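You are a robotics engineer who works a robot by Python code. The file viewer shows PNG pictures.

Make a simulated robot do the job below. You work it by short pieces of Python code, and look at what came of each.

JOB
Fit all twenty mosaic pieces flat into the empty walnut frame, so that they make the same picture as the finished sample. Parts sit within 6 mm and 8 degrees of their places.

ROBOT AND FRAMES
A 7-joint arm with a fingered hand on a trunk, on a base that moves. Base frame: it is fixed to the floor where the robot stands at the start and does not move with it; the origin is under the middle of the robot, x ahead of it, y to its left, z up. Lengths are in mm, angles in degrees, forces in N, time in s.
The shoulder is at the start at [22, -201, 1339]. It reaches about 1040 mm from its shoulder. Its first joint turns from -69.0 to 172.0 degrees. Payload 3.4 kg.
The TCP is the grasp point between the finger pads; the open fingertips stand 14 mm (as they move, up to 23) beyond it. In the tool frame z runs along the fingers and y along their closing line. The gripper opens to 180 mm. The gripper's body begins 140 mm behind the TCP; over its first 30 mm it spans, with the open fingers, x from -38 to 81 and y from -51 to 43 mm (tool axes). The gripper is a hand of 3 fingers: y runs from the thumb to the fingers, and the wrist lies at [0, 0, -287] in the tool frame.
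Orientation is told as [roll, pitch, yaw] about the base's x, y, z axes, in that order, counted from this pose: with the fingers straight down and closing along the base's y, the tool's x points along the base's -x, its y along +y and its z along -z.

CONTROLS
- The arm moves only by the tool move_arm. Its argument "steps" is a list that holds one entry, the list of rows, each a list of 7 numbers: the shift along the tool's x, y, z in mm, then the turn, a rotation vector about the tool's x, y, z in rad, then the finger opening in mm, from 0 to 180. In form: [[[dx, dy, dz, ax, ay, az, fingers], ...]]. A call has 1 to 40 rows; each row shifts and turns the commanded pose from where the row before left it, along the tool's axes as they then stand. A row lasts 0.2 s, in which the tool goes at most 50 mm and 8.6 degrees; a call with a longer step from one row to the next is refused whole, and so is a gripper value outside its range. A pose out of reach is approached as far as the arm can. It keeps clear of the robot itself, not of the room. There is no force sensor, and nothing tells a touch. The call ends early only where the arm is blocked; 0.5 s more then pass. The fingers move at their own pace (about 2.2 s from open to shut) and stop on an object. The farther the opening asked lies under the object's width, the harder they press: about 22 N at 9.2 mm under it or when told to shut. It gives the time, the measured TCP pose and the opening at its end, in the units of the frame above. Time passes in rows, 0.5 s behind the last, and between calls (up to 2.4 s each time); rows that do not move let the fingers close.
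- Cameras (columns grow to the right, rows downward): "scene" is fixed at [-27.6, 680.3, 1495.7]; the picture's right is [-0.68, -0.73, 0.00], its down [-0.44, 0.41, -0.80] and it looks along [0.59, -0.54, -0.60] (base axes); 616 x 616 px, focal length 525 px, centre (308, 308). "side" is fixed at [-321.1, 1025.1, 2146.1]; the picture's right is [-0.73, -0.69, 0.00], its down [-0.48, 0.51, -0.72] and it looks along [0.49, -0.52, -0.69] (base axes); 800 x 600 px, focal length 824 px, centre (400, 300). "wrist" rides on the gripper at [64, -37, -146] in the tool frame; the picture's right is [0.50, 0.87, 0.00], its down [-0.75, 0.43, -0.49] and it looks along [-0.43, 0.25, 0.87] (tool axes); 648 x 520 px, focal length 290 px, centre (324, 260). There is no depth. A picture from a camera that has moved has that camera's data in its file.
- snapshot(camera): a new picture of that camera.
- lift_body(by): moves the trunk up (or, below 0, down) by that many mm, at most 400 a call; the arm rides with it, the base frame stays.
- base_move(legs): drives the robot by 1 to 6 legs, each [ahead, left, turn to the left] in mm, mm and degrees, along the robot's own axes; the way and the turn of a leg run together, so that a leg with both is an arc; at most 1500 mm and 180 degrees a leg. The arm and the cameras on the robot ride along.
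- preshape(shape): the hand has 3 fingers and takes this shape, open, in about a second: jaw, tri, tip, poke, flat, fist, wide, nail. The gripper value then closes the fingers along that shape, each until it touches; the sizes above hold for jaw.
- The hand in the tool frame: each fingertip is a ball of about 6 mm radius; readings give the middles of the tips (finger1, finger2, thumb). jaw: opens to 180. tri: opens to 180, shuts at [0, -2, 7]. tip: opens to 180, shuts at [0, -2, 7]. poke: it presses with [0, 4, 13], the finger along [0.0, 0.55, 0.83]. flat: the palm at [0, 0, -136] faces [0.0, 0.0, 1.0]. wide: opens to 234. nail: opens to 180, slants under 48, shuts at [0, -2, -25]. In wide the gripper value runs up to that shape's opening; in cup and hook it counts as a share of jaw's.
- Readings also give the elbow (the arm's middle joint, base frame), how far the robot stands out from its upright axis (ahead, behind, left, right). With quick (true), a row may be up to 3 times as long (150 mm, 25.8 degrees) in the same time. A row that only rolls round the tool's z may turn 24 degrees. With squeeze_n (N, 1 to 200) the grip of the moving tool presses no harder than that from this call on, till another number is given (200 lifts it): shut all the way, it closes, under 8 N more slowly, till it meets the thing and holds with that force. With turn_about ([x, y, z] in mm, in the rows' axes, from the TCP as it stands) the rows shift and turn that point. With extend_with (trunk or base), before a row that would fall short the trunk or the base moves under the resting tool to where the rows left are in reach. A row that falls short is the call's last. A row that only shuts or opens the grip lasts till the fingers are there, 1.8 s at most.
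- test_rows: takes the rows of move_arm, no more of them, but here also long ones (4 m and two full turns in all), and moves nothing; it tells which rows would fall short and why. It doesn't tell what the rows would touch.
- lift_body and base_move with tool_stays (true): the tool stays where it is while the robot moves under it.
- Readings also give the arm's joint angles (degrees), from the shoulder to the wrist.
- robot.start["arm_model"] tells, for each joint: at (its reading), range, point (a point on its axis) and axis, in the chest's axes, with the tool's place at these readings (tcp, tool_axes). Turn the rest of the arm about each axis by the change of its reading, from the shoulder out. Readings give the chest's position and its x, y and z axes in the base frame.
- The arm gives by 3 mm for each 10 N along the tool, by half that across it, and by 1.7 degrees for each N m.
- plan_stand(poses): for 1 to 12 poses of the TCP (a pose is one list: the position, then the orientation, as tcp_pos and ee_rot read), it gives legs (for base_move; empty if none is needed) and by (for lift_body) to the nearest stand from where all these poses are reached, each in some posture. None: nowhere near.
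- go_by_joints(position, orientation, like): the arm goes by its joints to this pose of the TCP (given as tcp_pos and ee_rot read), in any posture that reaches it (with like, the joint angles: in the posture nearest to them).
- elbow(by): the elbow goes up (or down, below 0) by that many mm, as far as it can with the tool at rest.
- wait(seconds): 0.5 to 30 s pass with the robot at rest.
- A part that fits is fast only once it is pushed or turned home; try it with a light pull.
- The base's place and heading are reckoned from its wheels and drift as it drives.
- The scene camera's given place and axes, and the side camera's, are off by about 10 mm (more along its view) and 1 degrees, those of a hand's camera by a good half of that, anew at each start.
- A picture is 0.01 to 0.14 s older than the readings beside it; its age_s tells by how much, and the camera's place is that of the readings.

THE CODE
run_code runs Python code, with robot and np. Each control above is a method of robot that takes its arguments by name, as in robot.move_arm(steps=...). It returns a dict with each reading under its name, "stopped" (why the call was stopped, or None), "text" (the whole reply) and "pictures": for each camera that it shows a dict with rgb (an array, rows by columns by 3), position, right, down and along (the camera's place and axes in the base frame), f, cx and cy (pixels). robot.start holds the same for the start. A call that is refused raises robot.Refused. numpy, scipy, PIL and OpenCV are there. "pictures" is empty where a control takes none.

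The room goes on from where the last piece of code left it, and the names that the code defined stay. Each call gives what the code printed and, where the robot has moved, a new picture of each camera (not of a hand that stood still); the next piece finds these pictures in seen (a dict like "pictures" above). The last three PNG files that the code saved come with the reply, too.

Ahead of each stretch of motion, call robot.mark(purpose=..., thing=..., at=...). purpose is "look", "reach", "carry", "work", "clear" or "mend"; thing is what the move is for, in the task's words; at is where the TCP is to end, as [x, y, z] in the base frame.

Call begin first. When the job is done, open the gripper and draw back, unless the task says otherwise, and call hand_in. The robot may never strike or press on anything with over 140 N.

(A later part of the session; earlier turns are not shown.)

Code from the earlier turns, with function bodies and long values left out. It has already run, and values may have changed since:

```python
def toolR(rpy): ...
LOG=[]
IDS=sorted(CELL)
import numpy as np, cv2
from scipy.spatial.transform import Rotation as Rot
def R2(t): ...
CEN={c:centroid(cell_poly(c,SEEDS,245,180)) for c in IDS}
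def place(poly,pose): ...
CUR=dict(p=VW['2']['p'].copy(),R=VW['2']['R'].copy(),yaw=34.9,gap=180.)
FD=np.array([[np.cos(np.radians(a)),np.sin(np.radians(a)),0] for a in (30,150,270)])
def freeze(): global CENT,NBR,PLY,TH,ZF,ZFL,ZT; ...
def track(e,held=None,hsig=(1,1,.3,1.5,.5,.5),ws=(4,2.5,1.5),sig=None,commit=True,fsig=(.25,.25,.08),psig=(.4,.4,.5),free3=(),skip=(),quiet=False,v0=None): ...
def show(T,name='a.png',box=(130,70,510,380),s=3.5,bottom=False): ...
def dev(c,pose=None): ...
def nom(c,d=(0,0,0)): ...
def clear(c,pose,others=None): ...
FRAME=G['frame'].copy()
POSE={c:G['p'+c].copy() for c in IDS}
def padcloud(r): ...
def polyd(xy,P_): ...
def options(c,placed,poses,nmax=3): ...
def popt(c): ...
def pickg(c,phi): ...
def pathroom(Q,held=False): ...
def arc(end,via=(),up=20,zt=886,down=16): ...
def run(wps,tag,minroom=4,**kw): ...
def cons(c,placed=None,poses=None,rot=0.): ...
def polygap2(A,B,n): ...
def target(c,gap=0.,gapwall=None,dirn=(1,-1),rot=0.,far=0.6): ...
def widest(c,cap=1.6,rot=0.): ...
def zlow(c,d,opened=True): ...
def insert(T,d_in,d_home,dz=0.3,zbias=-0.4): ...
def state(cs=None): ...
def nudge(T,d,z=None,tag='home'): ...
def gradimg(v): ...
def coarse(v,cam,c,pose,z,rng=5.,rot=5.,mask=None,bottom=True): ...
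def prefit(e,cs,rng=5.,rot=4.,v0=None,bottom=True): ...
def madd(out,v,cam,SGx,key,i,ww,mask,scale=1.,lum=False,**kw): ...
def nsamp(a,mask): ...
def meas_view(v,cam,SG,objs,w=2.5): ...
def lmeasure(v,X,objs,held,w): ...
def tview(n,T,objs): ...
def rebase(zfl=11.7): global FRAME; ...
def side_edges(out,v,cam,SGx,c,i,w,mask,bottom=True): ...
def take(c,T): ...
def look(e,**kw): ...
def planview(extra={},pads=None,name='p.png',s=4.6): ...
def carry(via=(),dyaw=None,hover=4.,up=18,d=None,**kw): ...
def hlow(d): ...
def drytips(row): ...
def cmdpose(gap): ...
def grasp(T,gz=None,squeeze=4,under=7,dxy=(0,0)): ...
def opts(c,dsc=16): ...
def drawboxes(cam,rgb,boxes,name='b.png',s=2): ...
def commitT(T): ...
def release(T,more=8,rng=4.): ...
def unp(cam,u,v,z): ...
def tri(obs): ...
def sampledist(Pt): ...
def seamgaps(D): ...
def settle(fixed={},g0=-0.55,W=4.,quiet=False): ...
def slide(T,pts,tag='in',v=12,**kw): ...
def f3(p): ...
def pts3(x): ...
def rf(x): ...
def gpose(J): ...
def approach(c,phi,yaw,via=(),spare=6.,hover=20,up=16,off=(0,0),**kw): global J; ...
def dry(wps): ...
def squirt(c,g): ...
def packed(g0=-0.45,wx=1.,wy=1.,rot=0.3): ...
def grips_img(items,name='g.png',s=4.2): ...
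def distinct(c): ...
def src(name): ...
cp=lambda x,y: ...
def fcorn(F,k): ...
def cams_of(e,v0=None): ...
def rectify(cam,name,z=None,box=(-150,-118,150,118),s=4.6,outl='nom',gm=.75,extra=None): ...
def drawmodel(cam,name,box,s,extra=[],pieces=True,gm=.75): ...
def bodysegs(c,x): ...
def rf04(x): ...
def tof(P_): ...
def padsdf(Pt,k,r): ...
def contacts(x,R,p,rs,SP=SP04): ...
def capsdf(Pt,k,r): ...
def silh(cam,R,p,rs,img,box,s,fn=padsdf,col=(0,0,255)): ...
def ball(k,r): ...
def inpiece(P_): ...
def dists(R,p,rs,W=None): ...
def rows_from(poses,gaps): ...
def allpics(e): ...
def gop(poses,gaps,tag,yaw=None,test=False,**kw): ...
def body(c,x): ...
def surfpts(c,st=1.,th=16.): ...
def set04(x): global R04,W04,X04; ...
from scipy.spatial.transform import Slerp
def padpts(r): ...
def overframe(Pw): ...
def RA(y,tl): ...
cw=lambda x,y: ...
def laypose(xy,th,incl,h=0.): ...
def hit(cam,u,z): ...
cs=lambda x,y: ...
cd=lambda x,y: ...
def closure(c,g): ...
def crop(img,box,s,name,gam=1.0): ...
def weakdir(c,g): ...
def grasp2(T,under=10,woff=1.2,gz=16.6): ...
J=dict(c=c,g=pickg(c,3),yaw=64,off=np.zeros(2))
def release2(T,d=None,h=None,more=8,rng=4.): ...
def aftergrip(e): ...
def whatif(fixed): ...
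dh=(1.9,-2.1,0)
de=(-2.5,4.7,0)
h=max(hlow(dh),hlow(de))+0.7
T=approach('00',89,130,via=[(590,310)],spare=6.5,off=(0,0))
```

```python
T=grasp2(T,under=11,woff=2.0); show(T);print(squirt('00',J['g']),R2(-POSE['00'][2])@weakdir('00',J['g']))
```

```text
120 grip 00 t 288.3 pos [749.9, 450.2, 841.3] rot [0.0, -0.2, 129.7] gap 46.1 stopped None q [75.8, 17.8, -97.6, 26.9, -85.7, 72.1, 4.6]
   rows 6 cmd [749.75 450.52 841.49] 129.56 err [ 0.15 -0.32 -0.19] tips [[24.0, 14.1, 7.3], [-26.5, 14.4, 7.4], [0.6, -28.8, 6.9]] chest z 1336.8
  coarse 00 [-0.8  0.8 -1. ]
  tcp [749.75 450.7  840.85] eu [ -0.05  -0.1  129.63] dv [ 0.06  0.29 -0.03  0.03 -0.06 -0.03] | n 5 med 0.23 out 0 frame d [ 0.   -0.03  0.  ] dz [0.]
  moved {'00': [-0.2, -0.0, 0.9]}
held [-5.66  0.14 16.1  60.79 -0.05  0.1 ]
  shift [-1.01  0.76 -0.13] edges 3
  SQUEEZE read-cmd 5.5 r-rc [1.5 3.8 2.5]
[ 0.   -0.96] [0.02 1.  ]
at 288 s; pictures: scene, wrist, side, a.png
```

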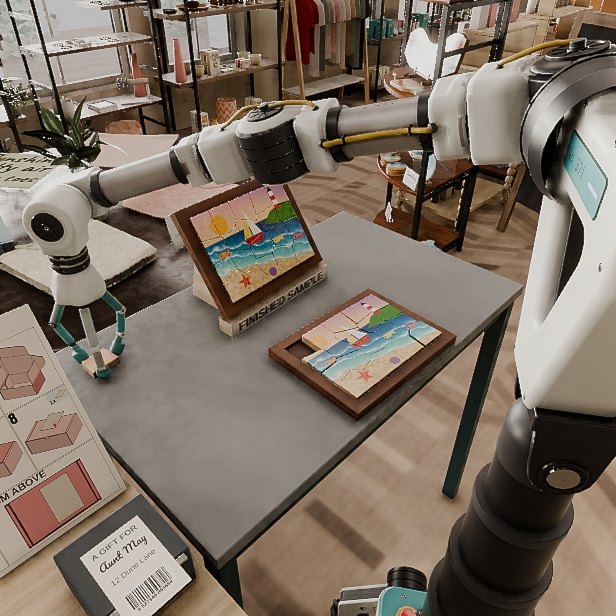

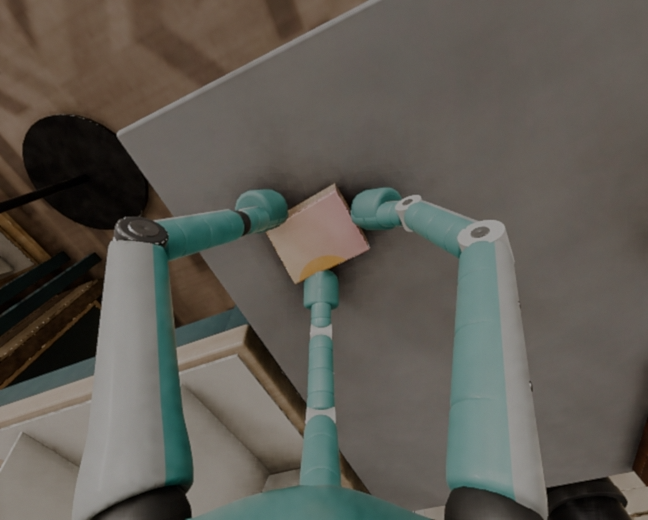

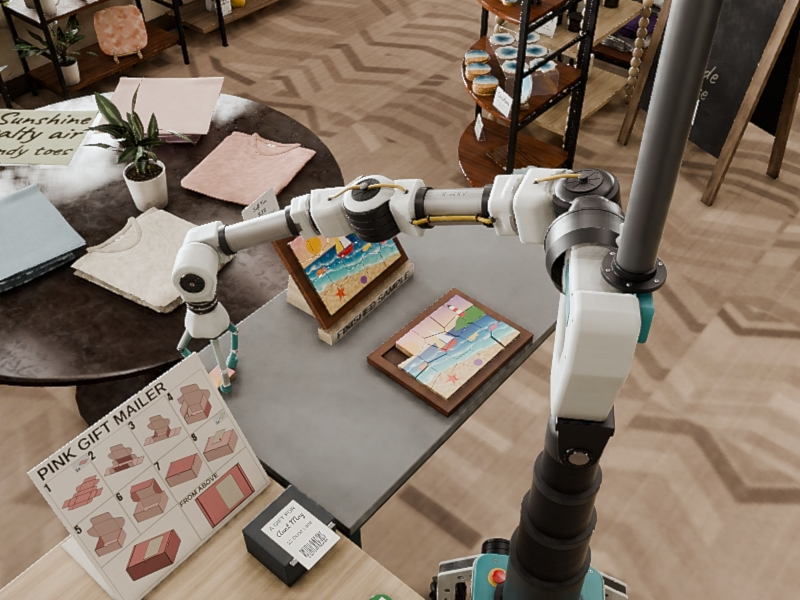

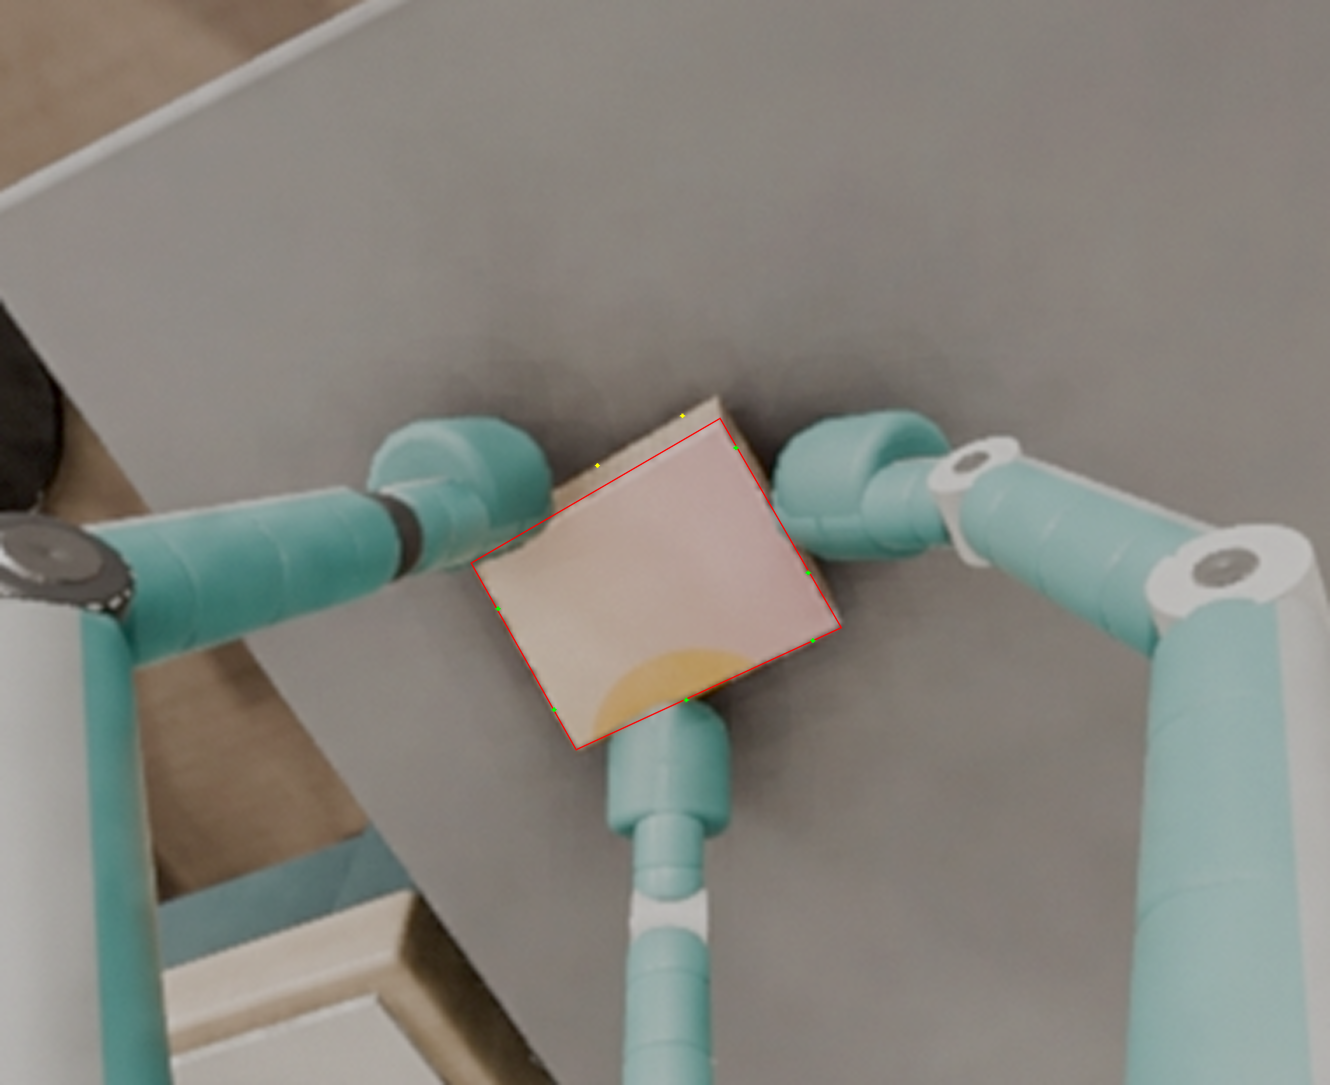

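```python
T=carry(d=(-0.7,2.5,0),via=[(590,315,895)],hover=28)
if T: show(T);print(LOG[-1]['finger_gap']-CUR['gap'])
```

```text
entry (-0.7, 2.5, 0) {'T': -2.17, '01': 2.11, '10': 1.82, 'L': -0.24} home None
121 hover 00 t 291.5 pos [510.6, 166.7, 894.0] rot [-0.2, -0.1, -150.5] gap 45.6 stopped None q [83.3, 73.2, -107.7, 117.8, -103.9, 69.7, -37.2]
   rows 13 cmd [511.55 166.93 894.49] 209.45 err [-0.95 -0.23 -0.49] tips [[24.0, 14.1, 7.3], [-26.4, 15.2, 7.7], [0.6, -28.8, 6.9]] chest z 1342.5
  tcp [511.01 166.66 894.  ] eu [  -0.2    -0.08 -150.52] dv [ 0.96 -0.03  0.06  0.   -0.03  0.02] | n 49 med 0.27 out 1 frame d [-0.06  0.16  0.02] dz [0.39]
  held [-5.17 -0.25 16.14 61.04  0.01 -0.23] +- [0.24 0.23 0.28 0.31 0.58 0.53] change [ 0.49 -0.38  0.04  0.26  0.06 -0.33] edges 2 
   world [506.34 164.37 -89.48] top 877.87 lean [ 0.37 -0.03]
  moved {}
  dev [-0.85  2.25  0.26] gaps {'T': -2.01, '01': 2.31, '10': 1.38, 'L': -0.52} bottom over floor 41.4
4.958177939207488
at 291 s; pictures: scene, wrist, side, a.png
```

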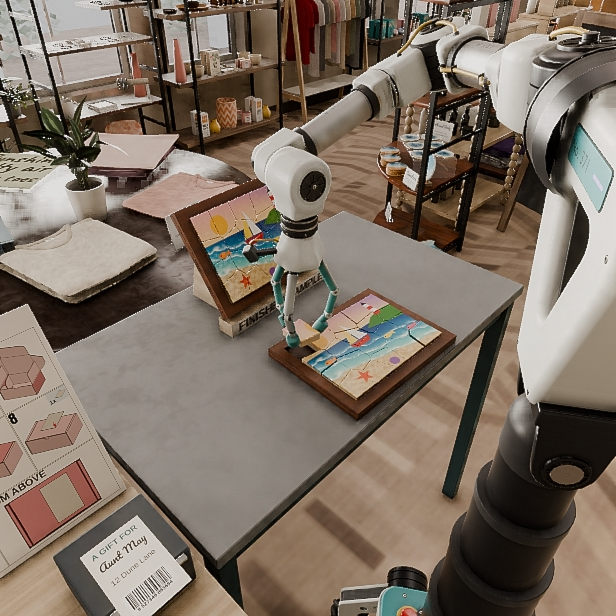

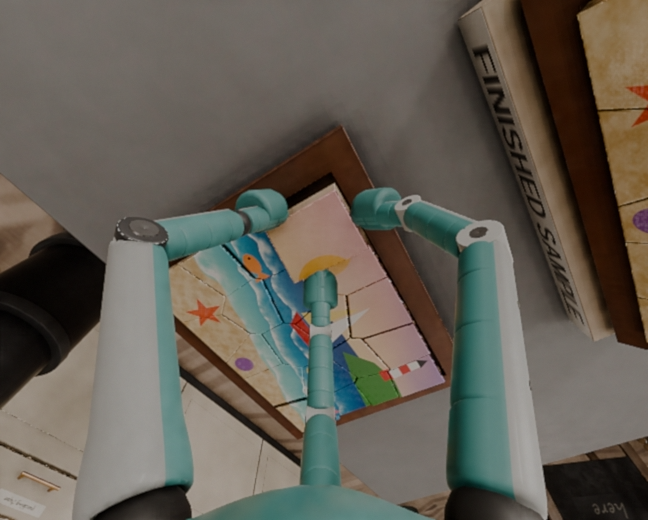

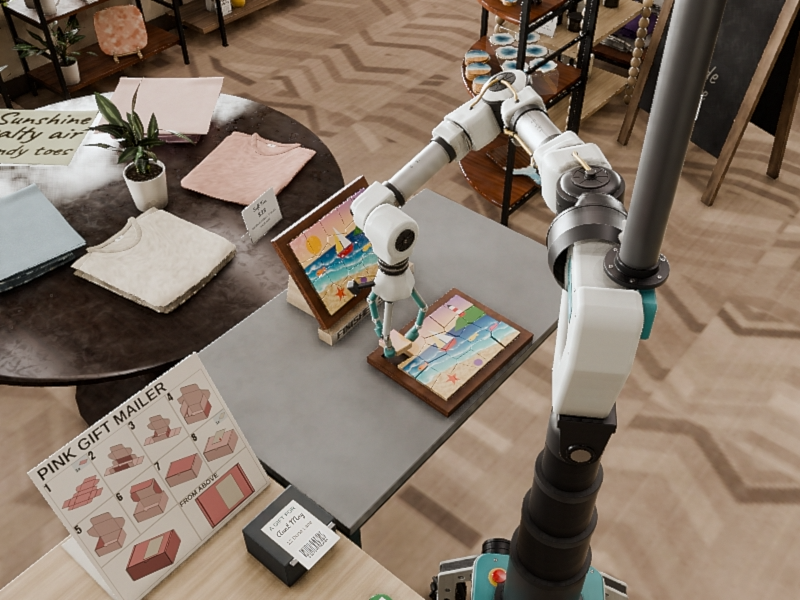

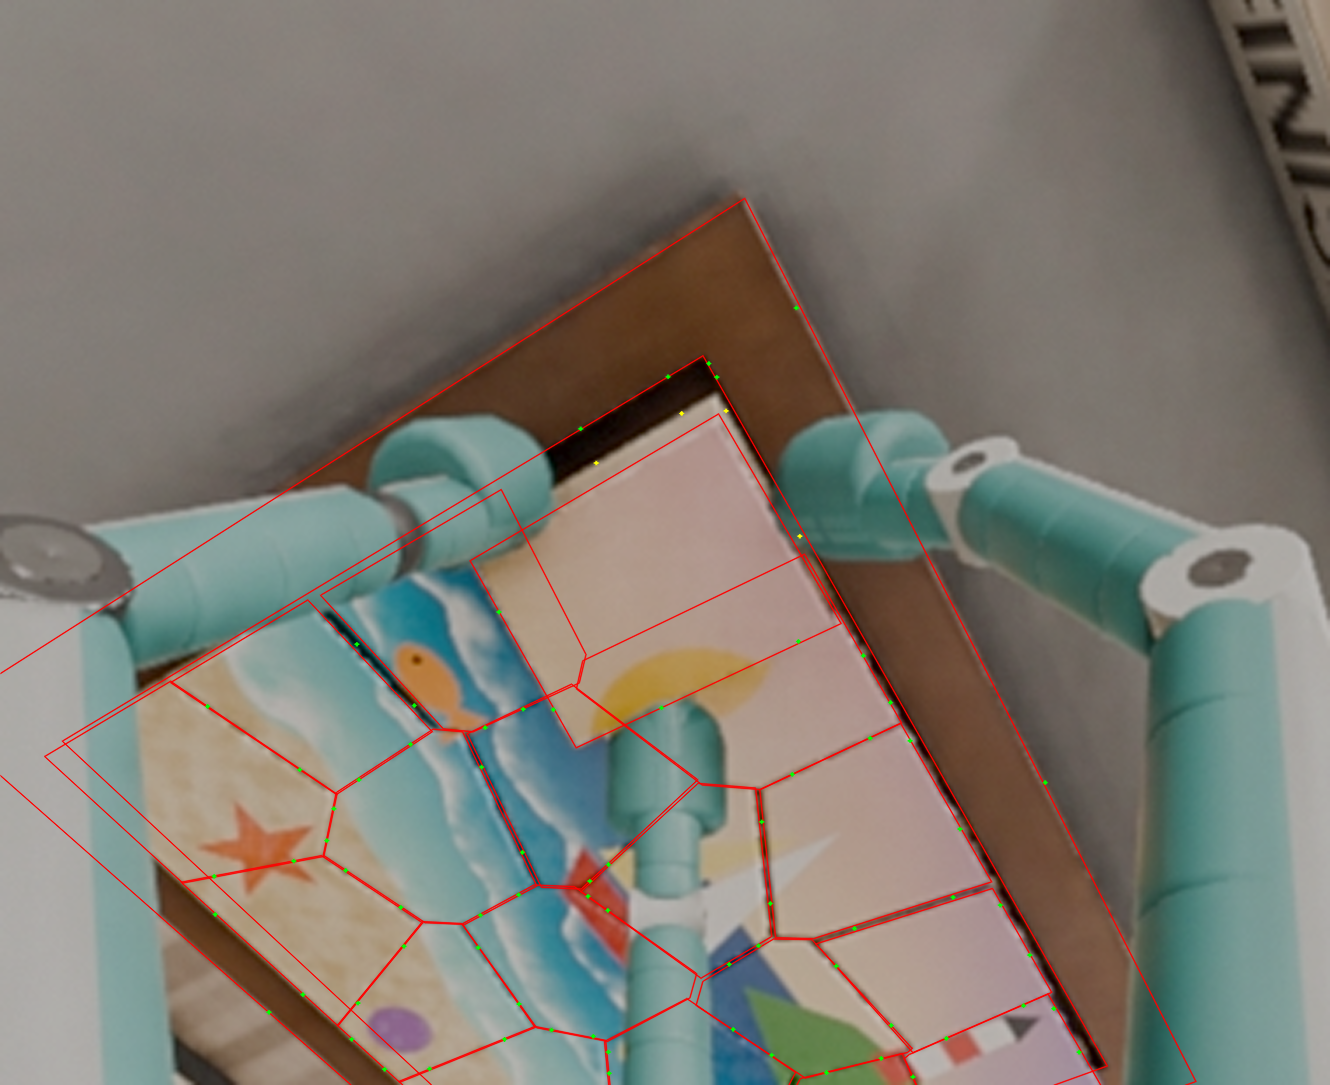

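```python
dh=(1.9,-2.5,0);de=(-0.6,2.6,0);h=max(hlow(dh),hlow(de))+0.7;print(h,clear('00',nom('00',de)));whatif({'00':np.array((1.5,-2.1,0))})
T=slide(T,[(de,29),(de,17),(de,12),(de,h),((0.0,1.2,0),h),((0.9,-0.8,0),h),(dh,h)],v=14);show(T);state(['01','02','11','10','20']);print(LOG[-1]['finger_gap']-CUR['gap'])
```

```text
9.864857207203226 {'T': -2.27, '01': 2.2, '10': 1.84, 'L': -0.14}
{'00': array([ 1.5, -2.1,  0. ])} worst -0.57 ('00', '10') {'10': [-0.2, -0.7, 0.0]}
122 in 00 t 294.0 pos [507.6, 163.8, 863.3] rot [-0.1, -0.2, -150.6] gap 45.6 stopped None q [79.8, 71.7, -108.7, 116.1, -106.6, 66.4, -36.2]
   rows 9 tips [[24.0, 14.1, 7.3], [-26.4, 15.2, 7.7], [0.2, -30.2, 7.3]]
  settled {'10': [-0.4, -2.0, 0.6]}
  tcp [506.42 164.17 862.64] eu [  -0.12   -0.21 -150.52] dv [-0.13  0.1  -0.08  0.02 -0.04  0.02] | n 53 med 0.24 out 1 frame d [-0.2   0.03  0.01] dz [0.18]
  held [-5.44 -0.15 16.2  60.84  0.02  0.43] +- [0.28 0.22 0.29 0.34 0.54 0.51] change [-0.29  0.1   0.1  -0.2   0.04  0.49] edges 4 
   world [501.54 161.62 -89.68] top 846.46 lean [-0.12 -0.23]
  moved {}
  dev [ 1.91 -2.35  0.05] gaps {'T': 2.66, '01': -0.59, '10': -0.73, 'L': 2.35} bottom over floor 10.0
  settled {}
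   01 dev [ 0.95 -1.   -0.13] {'T': 1.28, '02': 0.02, '12': -0.51, '11': -0.47, '10': 1.34}
   02 dev [ 0.43 -0.96 -0.09] {'T': 1.24, '03': 2.26, '13': 0.51, '12': 1.36, '01': 0.02}
   11 dev [-0.91 -0.58  0.23] {'01': -0.47, '12': 0.39, '22': -0.56, '21': 0.92, '10': -0.11}
   10 dev [-0.31 -0.9   0.05] {'01': 1.34, '11': -0.11, '21': -0.55, '20': 0.76, 'L': 0.13}
   20 dev [-0.82 -1.23 -0.19] {'10': 0.76, '21': -0.3, '30': -0.18, 'L': -0.45}
4.958177939207488
at 294 s; pictures: scene, wrist, side, a.png
```

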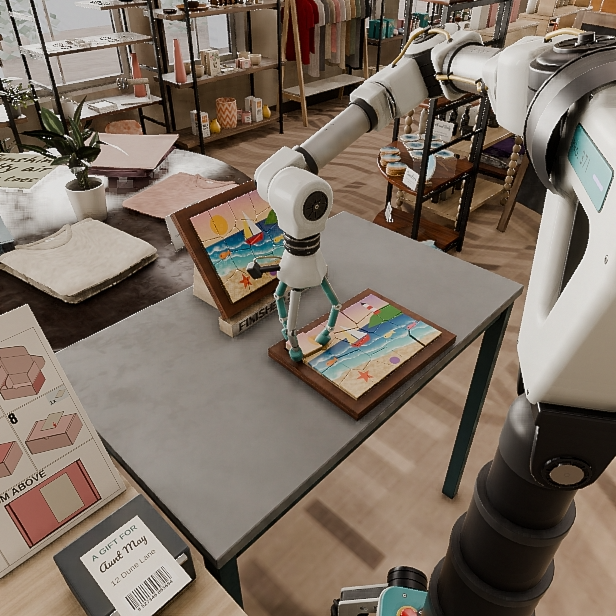

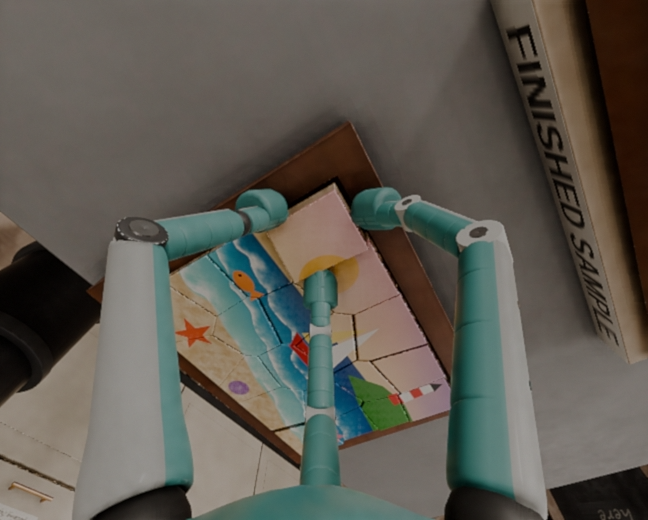

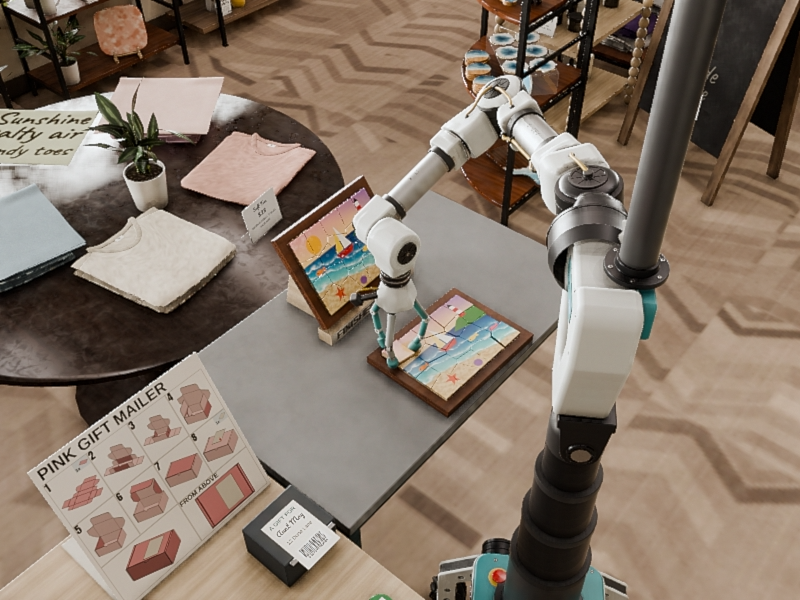

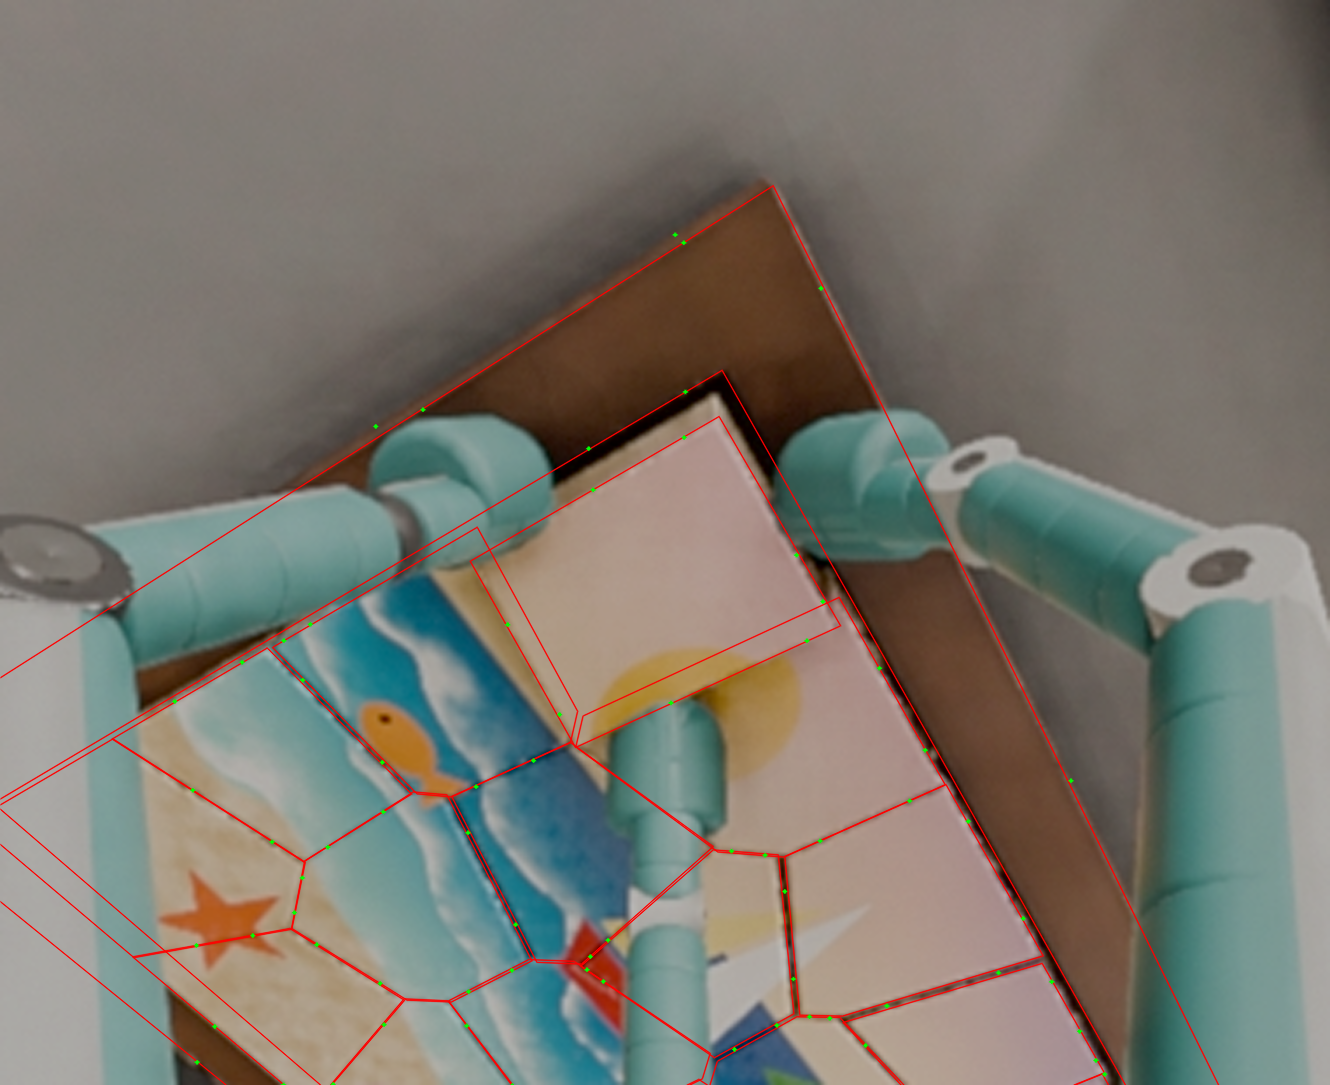

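```python
T=release(T,more=8);settle();show(T)
for c in IDS: d=dev(c);print(c,d,round(np.hypot(*d[:2]),1))
```

```text
123 open 00 t 295.2 pos [507.3, 166.2, 861.1] rot [-0.1, -0.4, -150.5] gap 53.7 stopped None q [79.8, 71.6, -108.6, 115.9, -106.5, 66.4, -36.4]
   tips [[28.0, 15.8, 7.7], [-30.6, 18.6, 8.2], [-0.1, -33.5, 7.4]]
  coarse 00 [-0.4  1.6  0. ]
  tcp [507.38 164.76 862.29] eu [  -0.08   -0.27 -150.49] dv [ 0.14 -1.06  0.06  0.01 -0.09  0.03] | n 53 med 0.24 out 1 frame d [-0.06 -0.04 -0.01] dz [0.08]
  moved {'00': [-0.1, -0.4, -0.2]}
   00 dev [ 0.66 -2.78 -0.17] {'T': 3.04, '01': 0.67, '10': -1.24, 'L': 1.05}
  settled {}
00 [ 0.71 -2.47  0.05] 2.6
01 [ 0.81 -0.92 -0.12] 1.2
02 [ 0.34 -0.95 -0.04] 1.0
03 [ 2.   -1.96  0.02] 2.8
04 [ 1.1  -3.19  0.01] 3.4
10 [-0.53 -1.16  0.05] 1.3
11 [-1.03 -0.53  0.27] 1.2
12 [-0.83 -1.26 -0.12] 1.5
13 [ 0.05 -1.13  0.18] 1.1
14 [-1.03 -2.3   0.13] 2.5
20 [-0.9  -1.27 -0.23] 1.6
21 [-1.61 -0.8   0.26] 1.8
22 [-2.73 -1.03  0.26] 2.9
23 [-3.7  -1.95  0.02] 4.2
24 [-4.21 -1.37 -0.26] 4.4
30 [-1.03 -0.45 -0.24] 1.1
31 [-1.85 -0.68 -0.25] 2.0
32 [-2.7  -0.85 -0.05] 2.8
33 [-3.81 -0.73 -0.04] 3.9
34 [ 0.9  -0.4   0.05] 1.0
at 295 s; pictures: scene, wrist, side, a.png
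```

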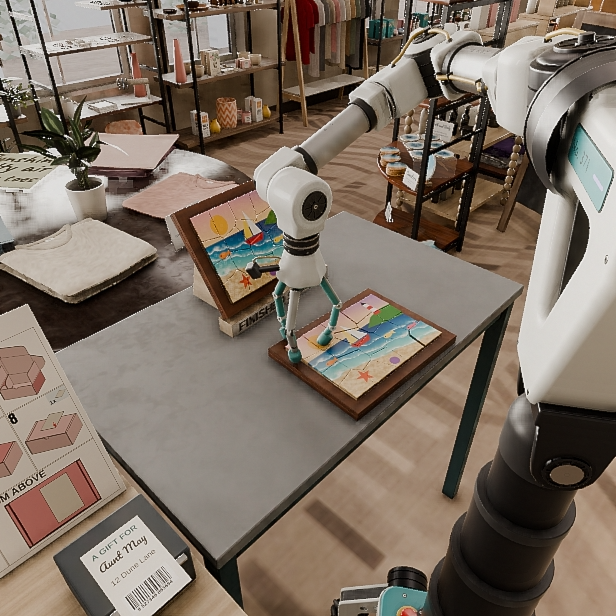

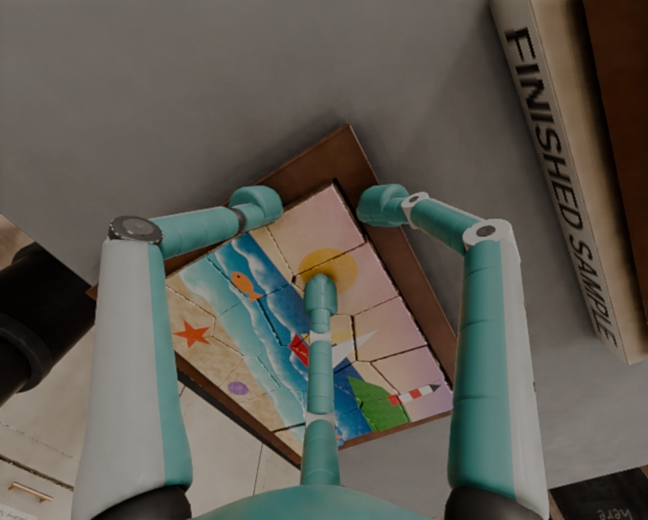

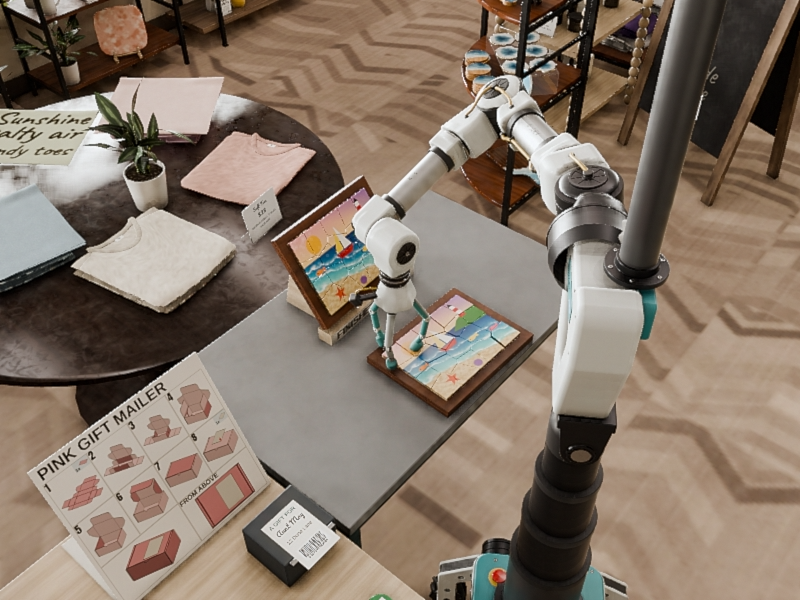

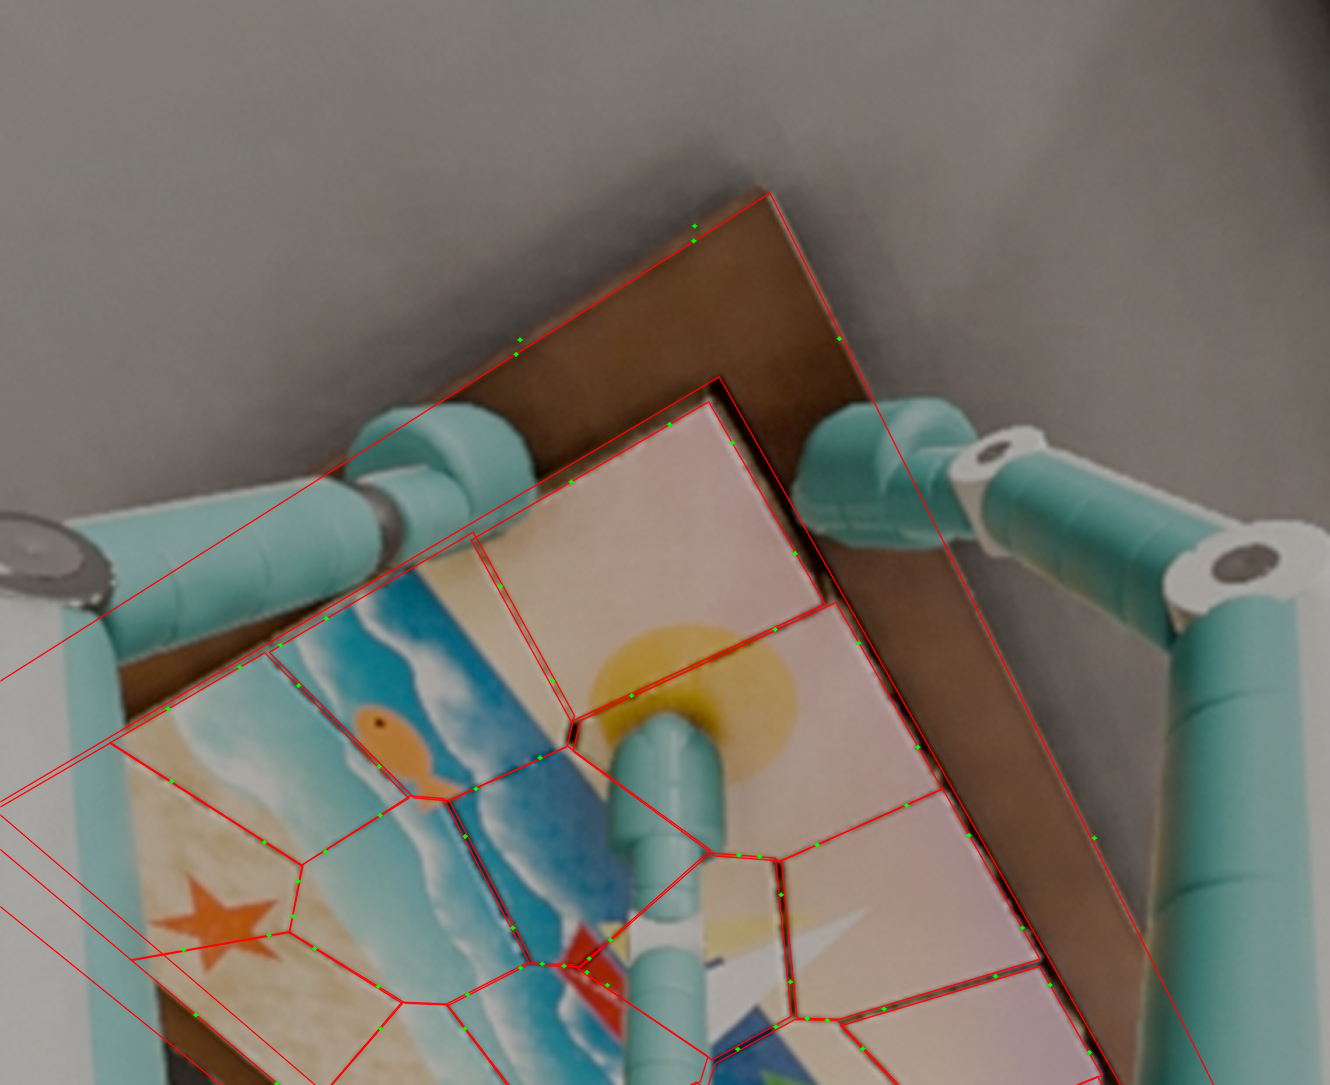

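```python
r=CUR['gap']/2+6;Rv=toolR([0,0,CUR['yaw']]);u=Rv@FD[2];Rp=Rot.from_rotvec(np.cross([0,0,1.],u)*np.radians(9)).as_matrix()@Rv
pc3=padcloud(r).reshape(3,-1,3);low=[(q@Rp.T)[:,2].min() for q in pc3];bt=Rp@ball(2,r);print('lowest',low,'ball',bt)
def f3w(x,y,h): return np.r_[R2(FRAME[2])@[x,y]+FRAME[:2],ZT+ZFL+h]
P20=place(PLY['20'],np.r_[CEN['20'],0]+dev('20'));print(np.round(P20,1));xl=P20[:,0].min();yP=-27.
hb=7.3+0.9+(bt[2]-low[2]);print('ball centre h',hb,'others lowest h',[hb-bt[2]+l for l in low])
E=LOG[-1]['cmd']['p']-T['p'];print(E)
pre=f3w(xl-9.5,yP,hb+2.0)-bt+E*[1,1,0]+[0,0,.3]
sl=Slerp([0,1],Rot.from_matrix([CUR['R'],Rp]));p0=CUR['p'];poses=[]
for s,z in ((0,7),(.22,11),(.58,11),(.88,7),(1,2),(1,0)):
    R_=sl(s).as_matrix();p_=p0+(pre-p0)*s+[0,0,z];poses.append((R_,p_));print([float(round(overframe(q@R_.T+p_),1)) for q in pc3],end=' ')
robot.mark(purpose='mend',thing='mosaic pieces: nudge the shifted row back to its place',at=[float(x) for x in pre])
e=gop(poses,[CUR['gap']]*len(poses),'beside 20',yaw=CUR['yaw'])
T=track(e,ws=(4,2.5,1.5),psig=(.5,.5,.6));settle();show(T,box=(130,70,560,440),s=3.1)
print('ball',tof((T['R']@ball(2,r)+T['p'])[None]),[float(round(overframe(q@T['R'].T+T['p']),1)) for q in pc3],place(PLY['20'],np.r_[CEN['20'],0]+dev('20'))[:,0].min())
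```

```text
lowest [np.float64(-21.62824613075981), np.float64(-21.628246130759806), np.float64(-32.02806594386737)] ball [-15.04  26.92 -23.41]
[[-125.8   -9.4]
 [ -83.5   -7.3]
 [ -81.   -39.2]
 [-126.   -51. ]]
ball centre h 16.815682847250997 others lowest h [np.float64(18.599819813107555), np.float64(18.59981981310756), np.float64(8.199999999999996)]
[-0.56 -0.62  0.64]
[14.8, 8.2, 14.8] [15.4, 13.4, 17.7] [15.5, 15.5, 16.1] [13.3, 13.3, 10.7] [9.0, 9.0, 5.2] [7.0, 7.0, 3.2] 124 beside 20 t 296.8 pos [426.6, 170.4, 863.4] rot [9.1, 0.0, -150.5] gap 55.0 stopped None q [79.9, 60.3, -111.7, 127.5, -116.2, 78.6, -11.4]
   rows 6 cmd [426.78 170.53 865.05] 209.19 err [-0.18 -0.13 -1.65] tips [[29.7, 17.2, 7.7], [-29.5, 17.4, 8.0], [-0.7, -33.7, 7.7]]
  tcp [426.42 172.89 864.26] eu [   8.92    0.05 -150.52] dv [-0.42  2.02  0.26  0.07  0.02  0.01] | n 49 med 0.28 out 0 frame d [-0.09 -0.01  0.  ] dz [0.75]
  moved {'00': [-0.1, 0.0, -0.5], '10': [0.3, 0.1, 0.5]}
  settled {'00': [0.0, 0.2, 0.4]}
ball [[-137.18  -27.95   18.37]] [6.2, 6.1, 2.5] -126.1222126405443
at 297 s; pictures: scene, wrist, side, a.png
```

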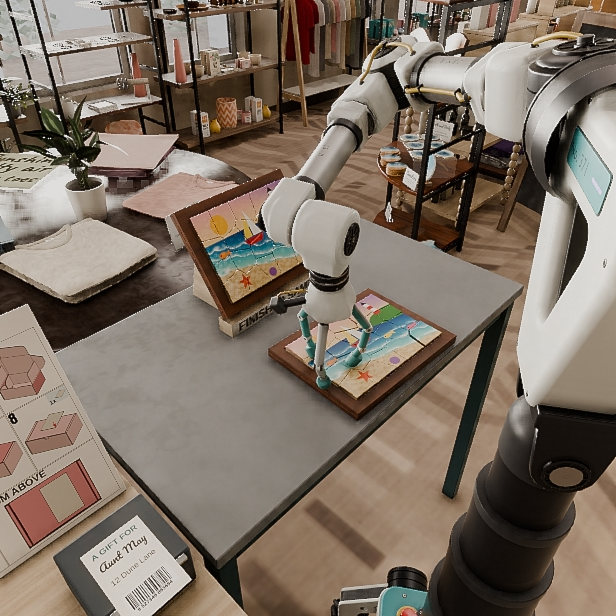

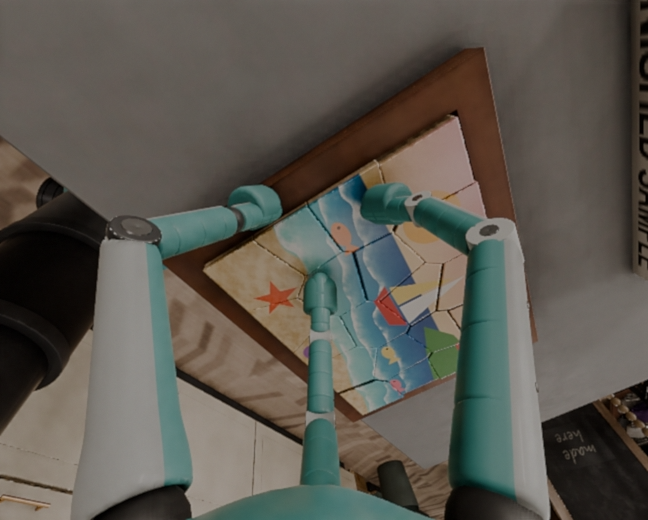

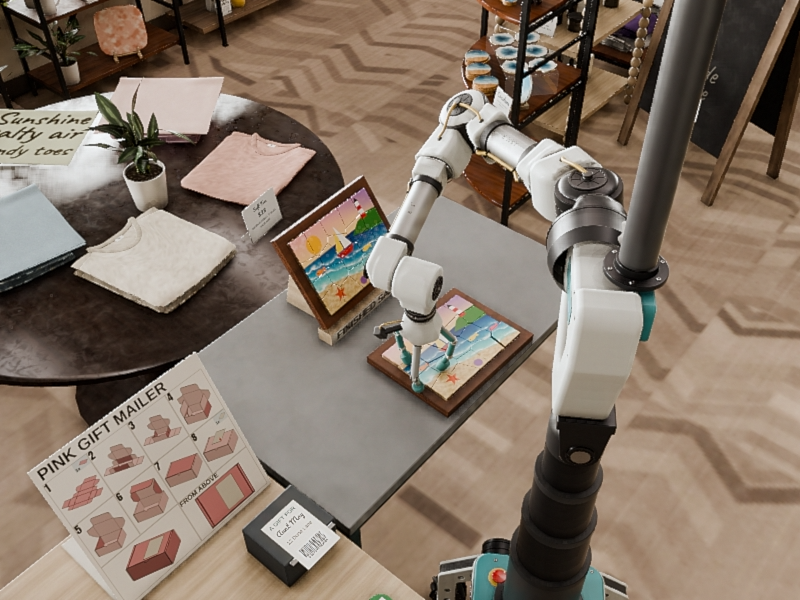

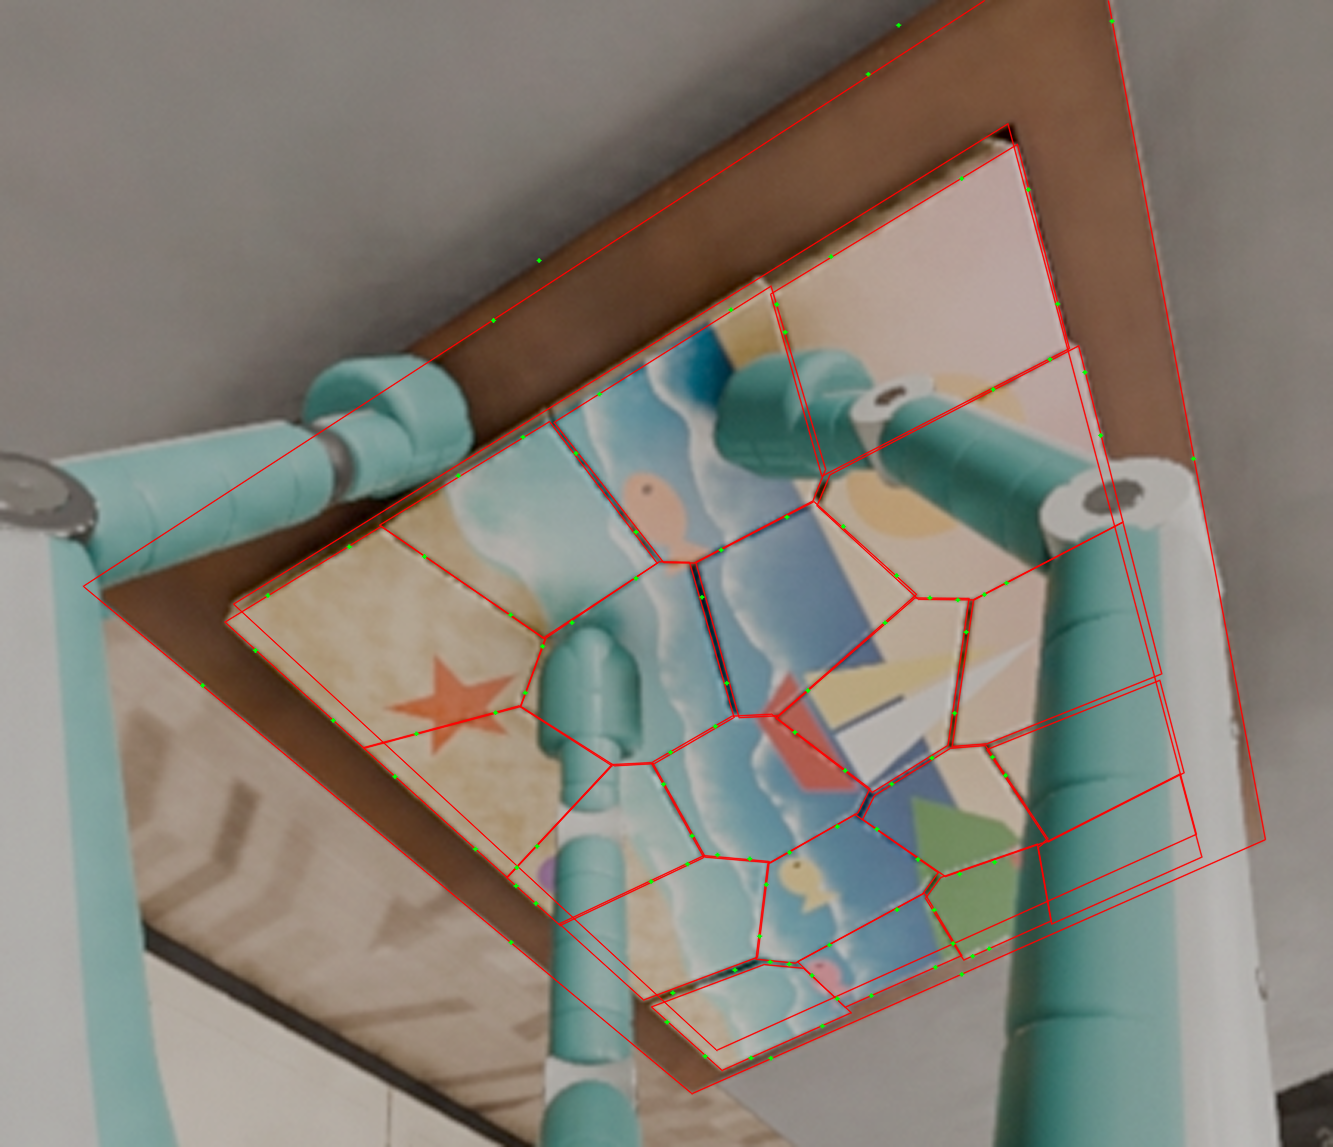

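```python
ex=np.r_[R2(FRAME[2])@[1,0.],0];p0=CUR['p'];poses=[(CUR['R'],p0+ex*d+[0,0,z]) for d,z in ((2.0,-1.3),(4.4,-1.5),(6.4,-1.5),(8.3,-1.5))]
robot.mark(purpose='mend',thing='mosaic pieces: nudge the shifted row back to its place',at=[float(x) for x in poses[-1][1]])
D0={c:dev(c) for c in IDS};v0=T['X']['v']
e=gop(poses,[CUR['gap']]*len(poses),'push 20',yaw=CUR['yaw'])
T=track(e,ws=(4,2.5,1.5),skip=[c for c in IDS if c[0] in '2' or c in('32','33','31')],commit=False,v0=v0,quiet=True);v0=T['X']['v']
CM=cams_of(e,v0);print('ball',tof((T['R']@ball(2,r)+T['p'])[None]),'frame d',T['X']['frame']-FRAME)
rectify(CM['wrist'],'a.png',outl='now');rectify(CM['scene'],'b.png',outl='now');
```

```text
125 push 20 t 298.1 pos [428.0, 163.3, 862.6] rot [9.0, 0.0, -150.6] gap 55.6 stopped None q [79.7, 61.8, -112.1, 128.1, -116.8, 78.2, -12.0]
   rows 4 cmd [426.82 162.23 863.55] 209.19 err [ 1.18  1.07 -0.95] tips [[29.7, 17.2, 7.7], [-29.5, 17.4, 8.0], [0.5, -35.5, 6.9]]
ball [[-129.23  -27.72   17.21]] frame d [ 0.2  -0.11 -0.02]
at 298 s; pictures: scene, wrist, side, a.png, b.png
```

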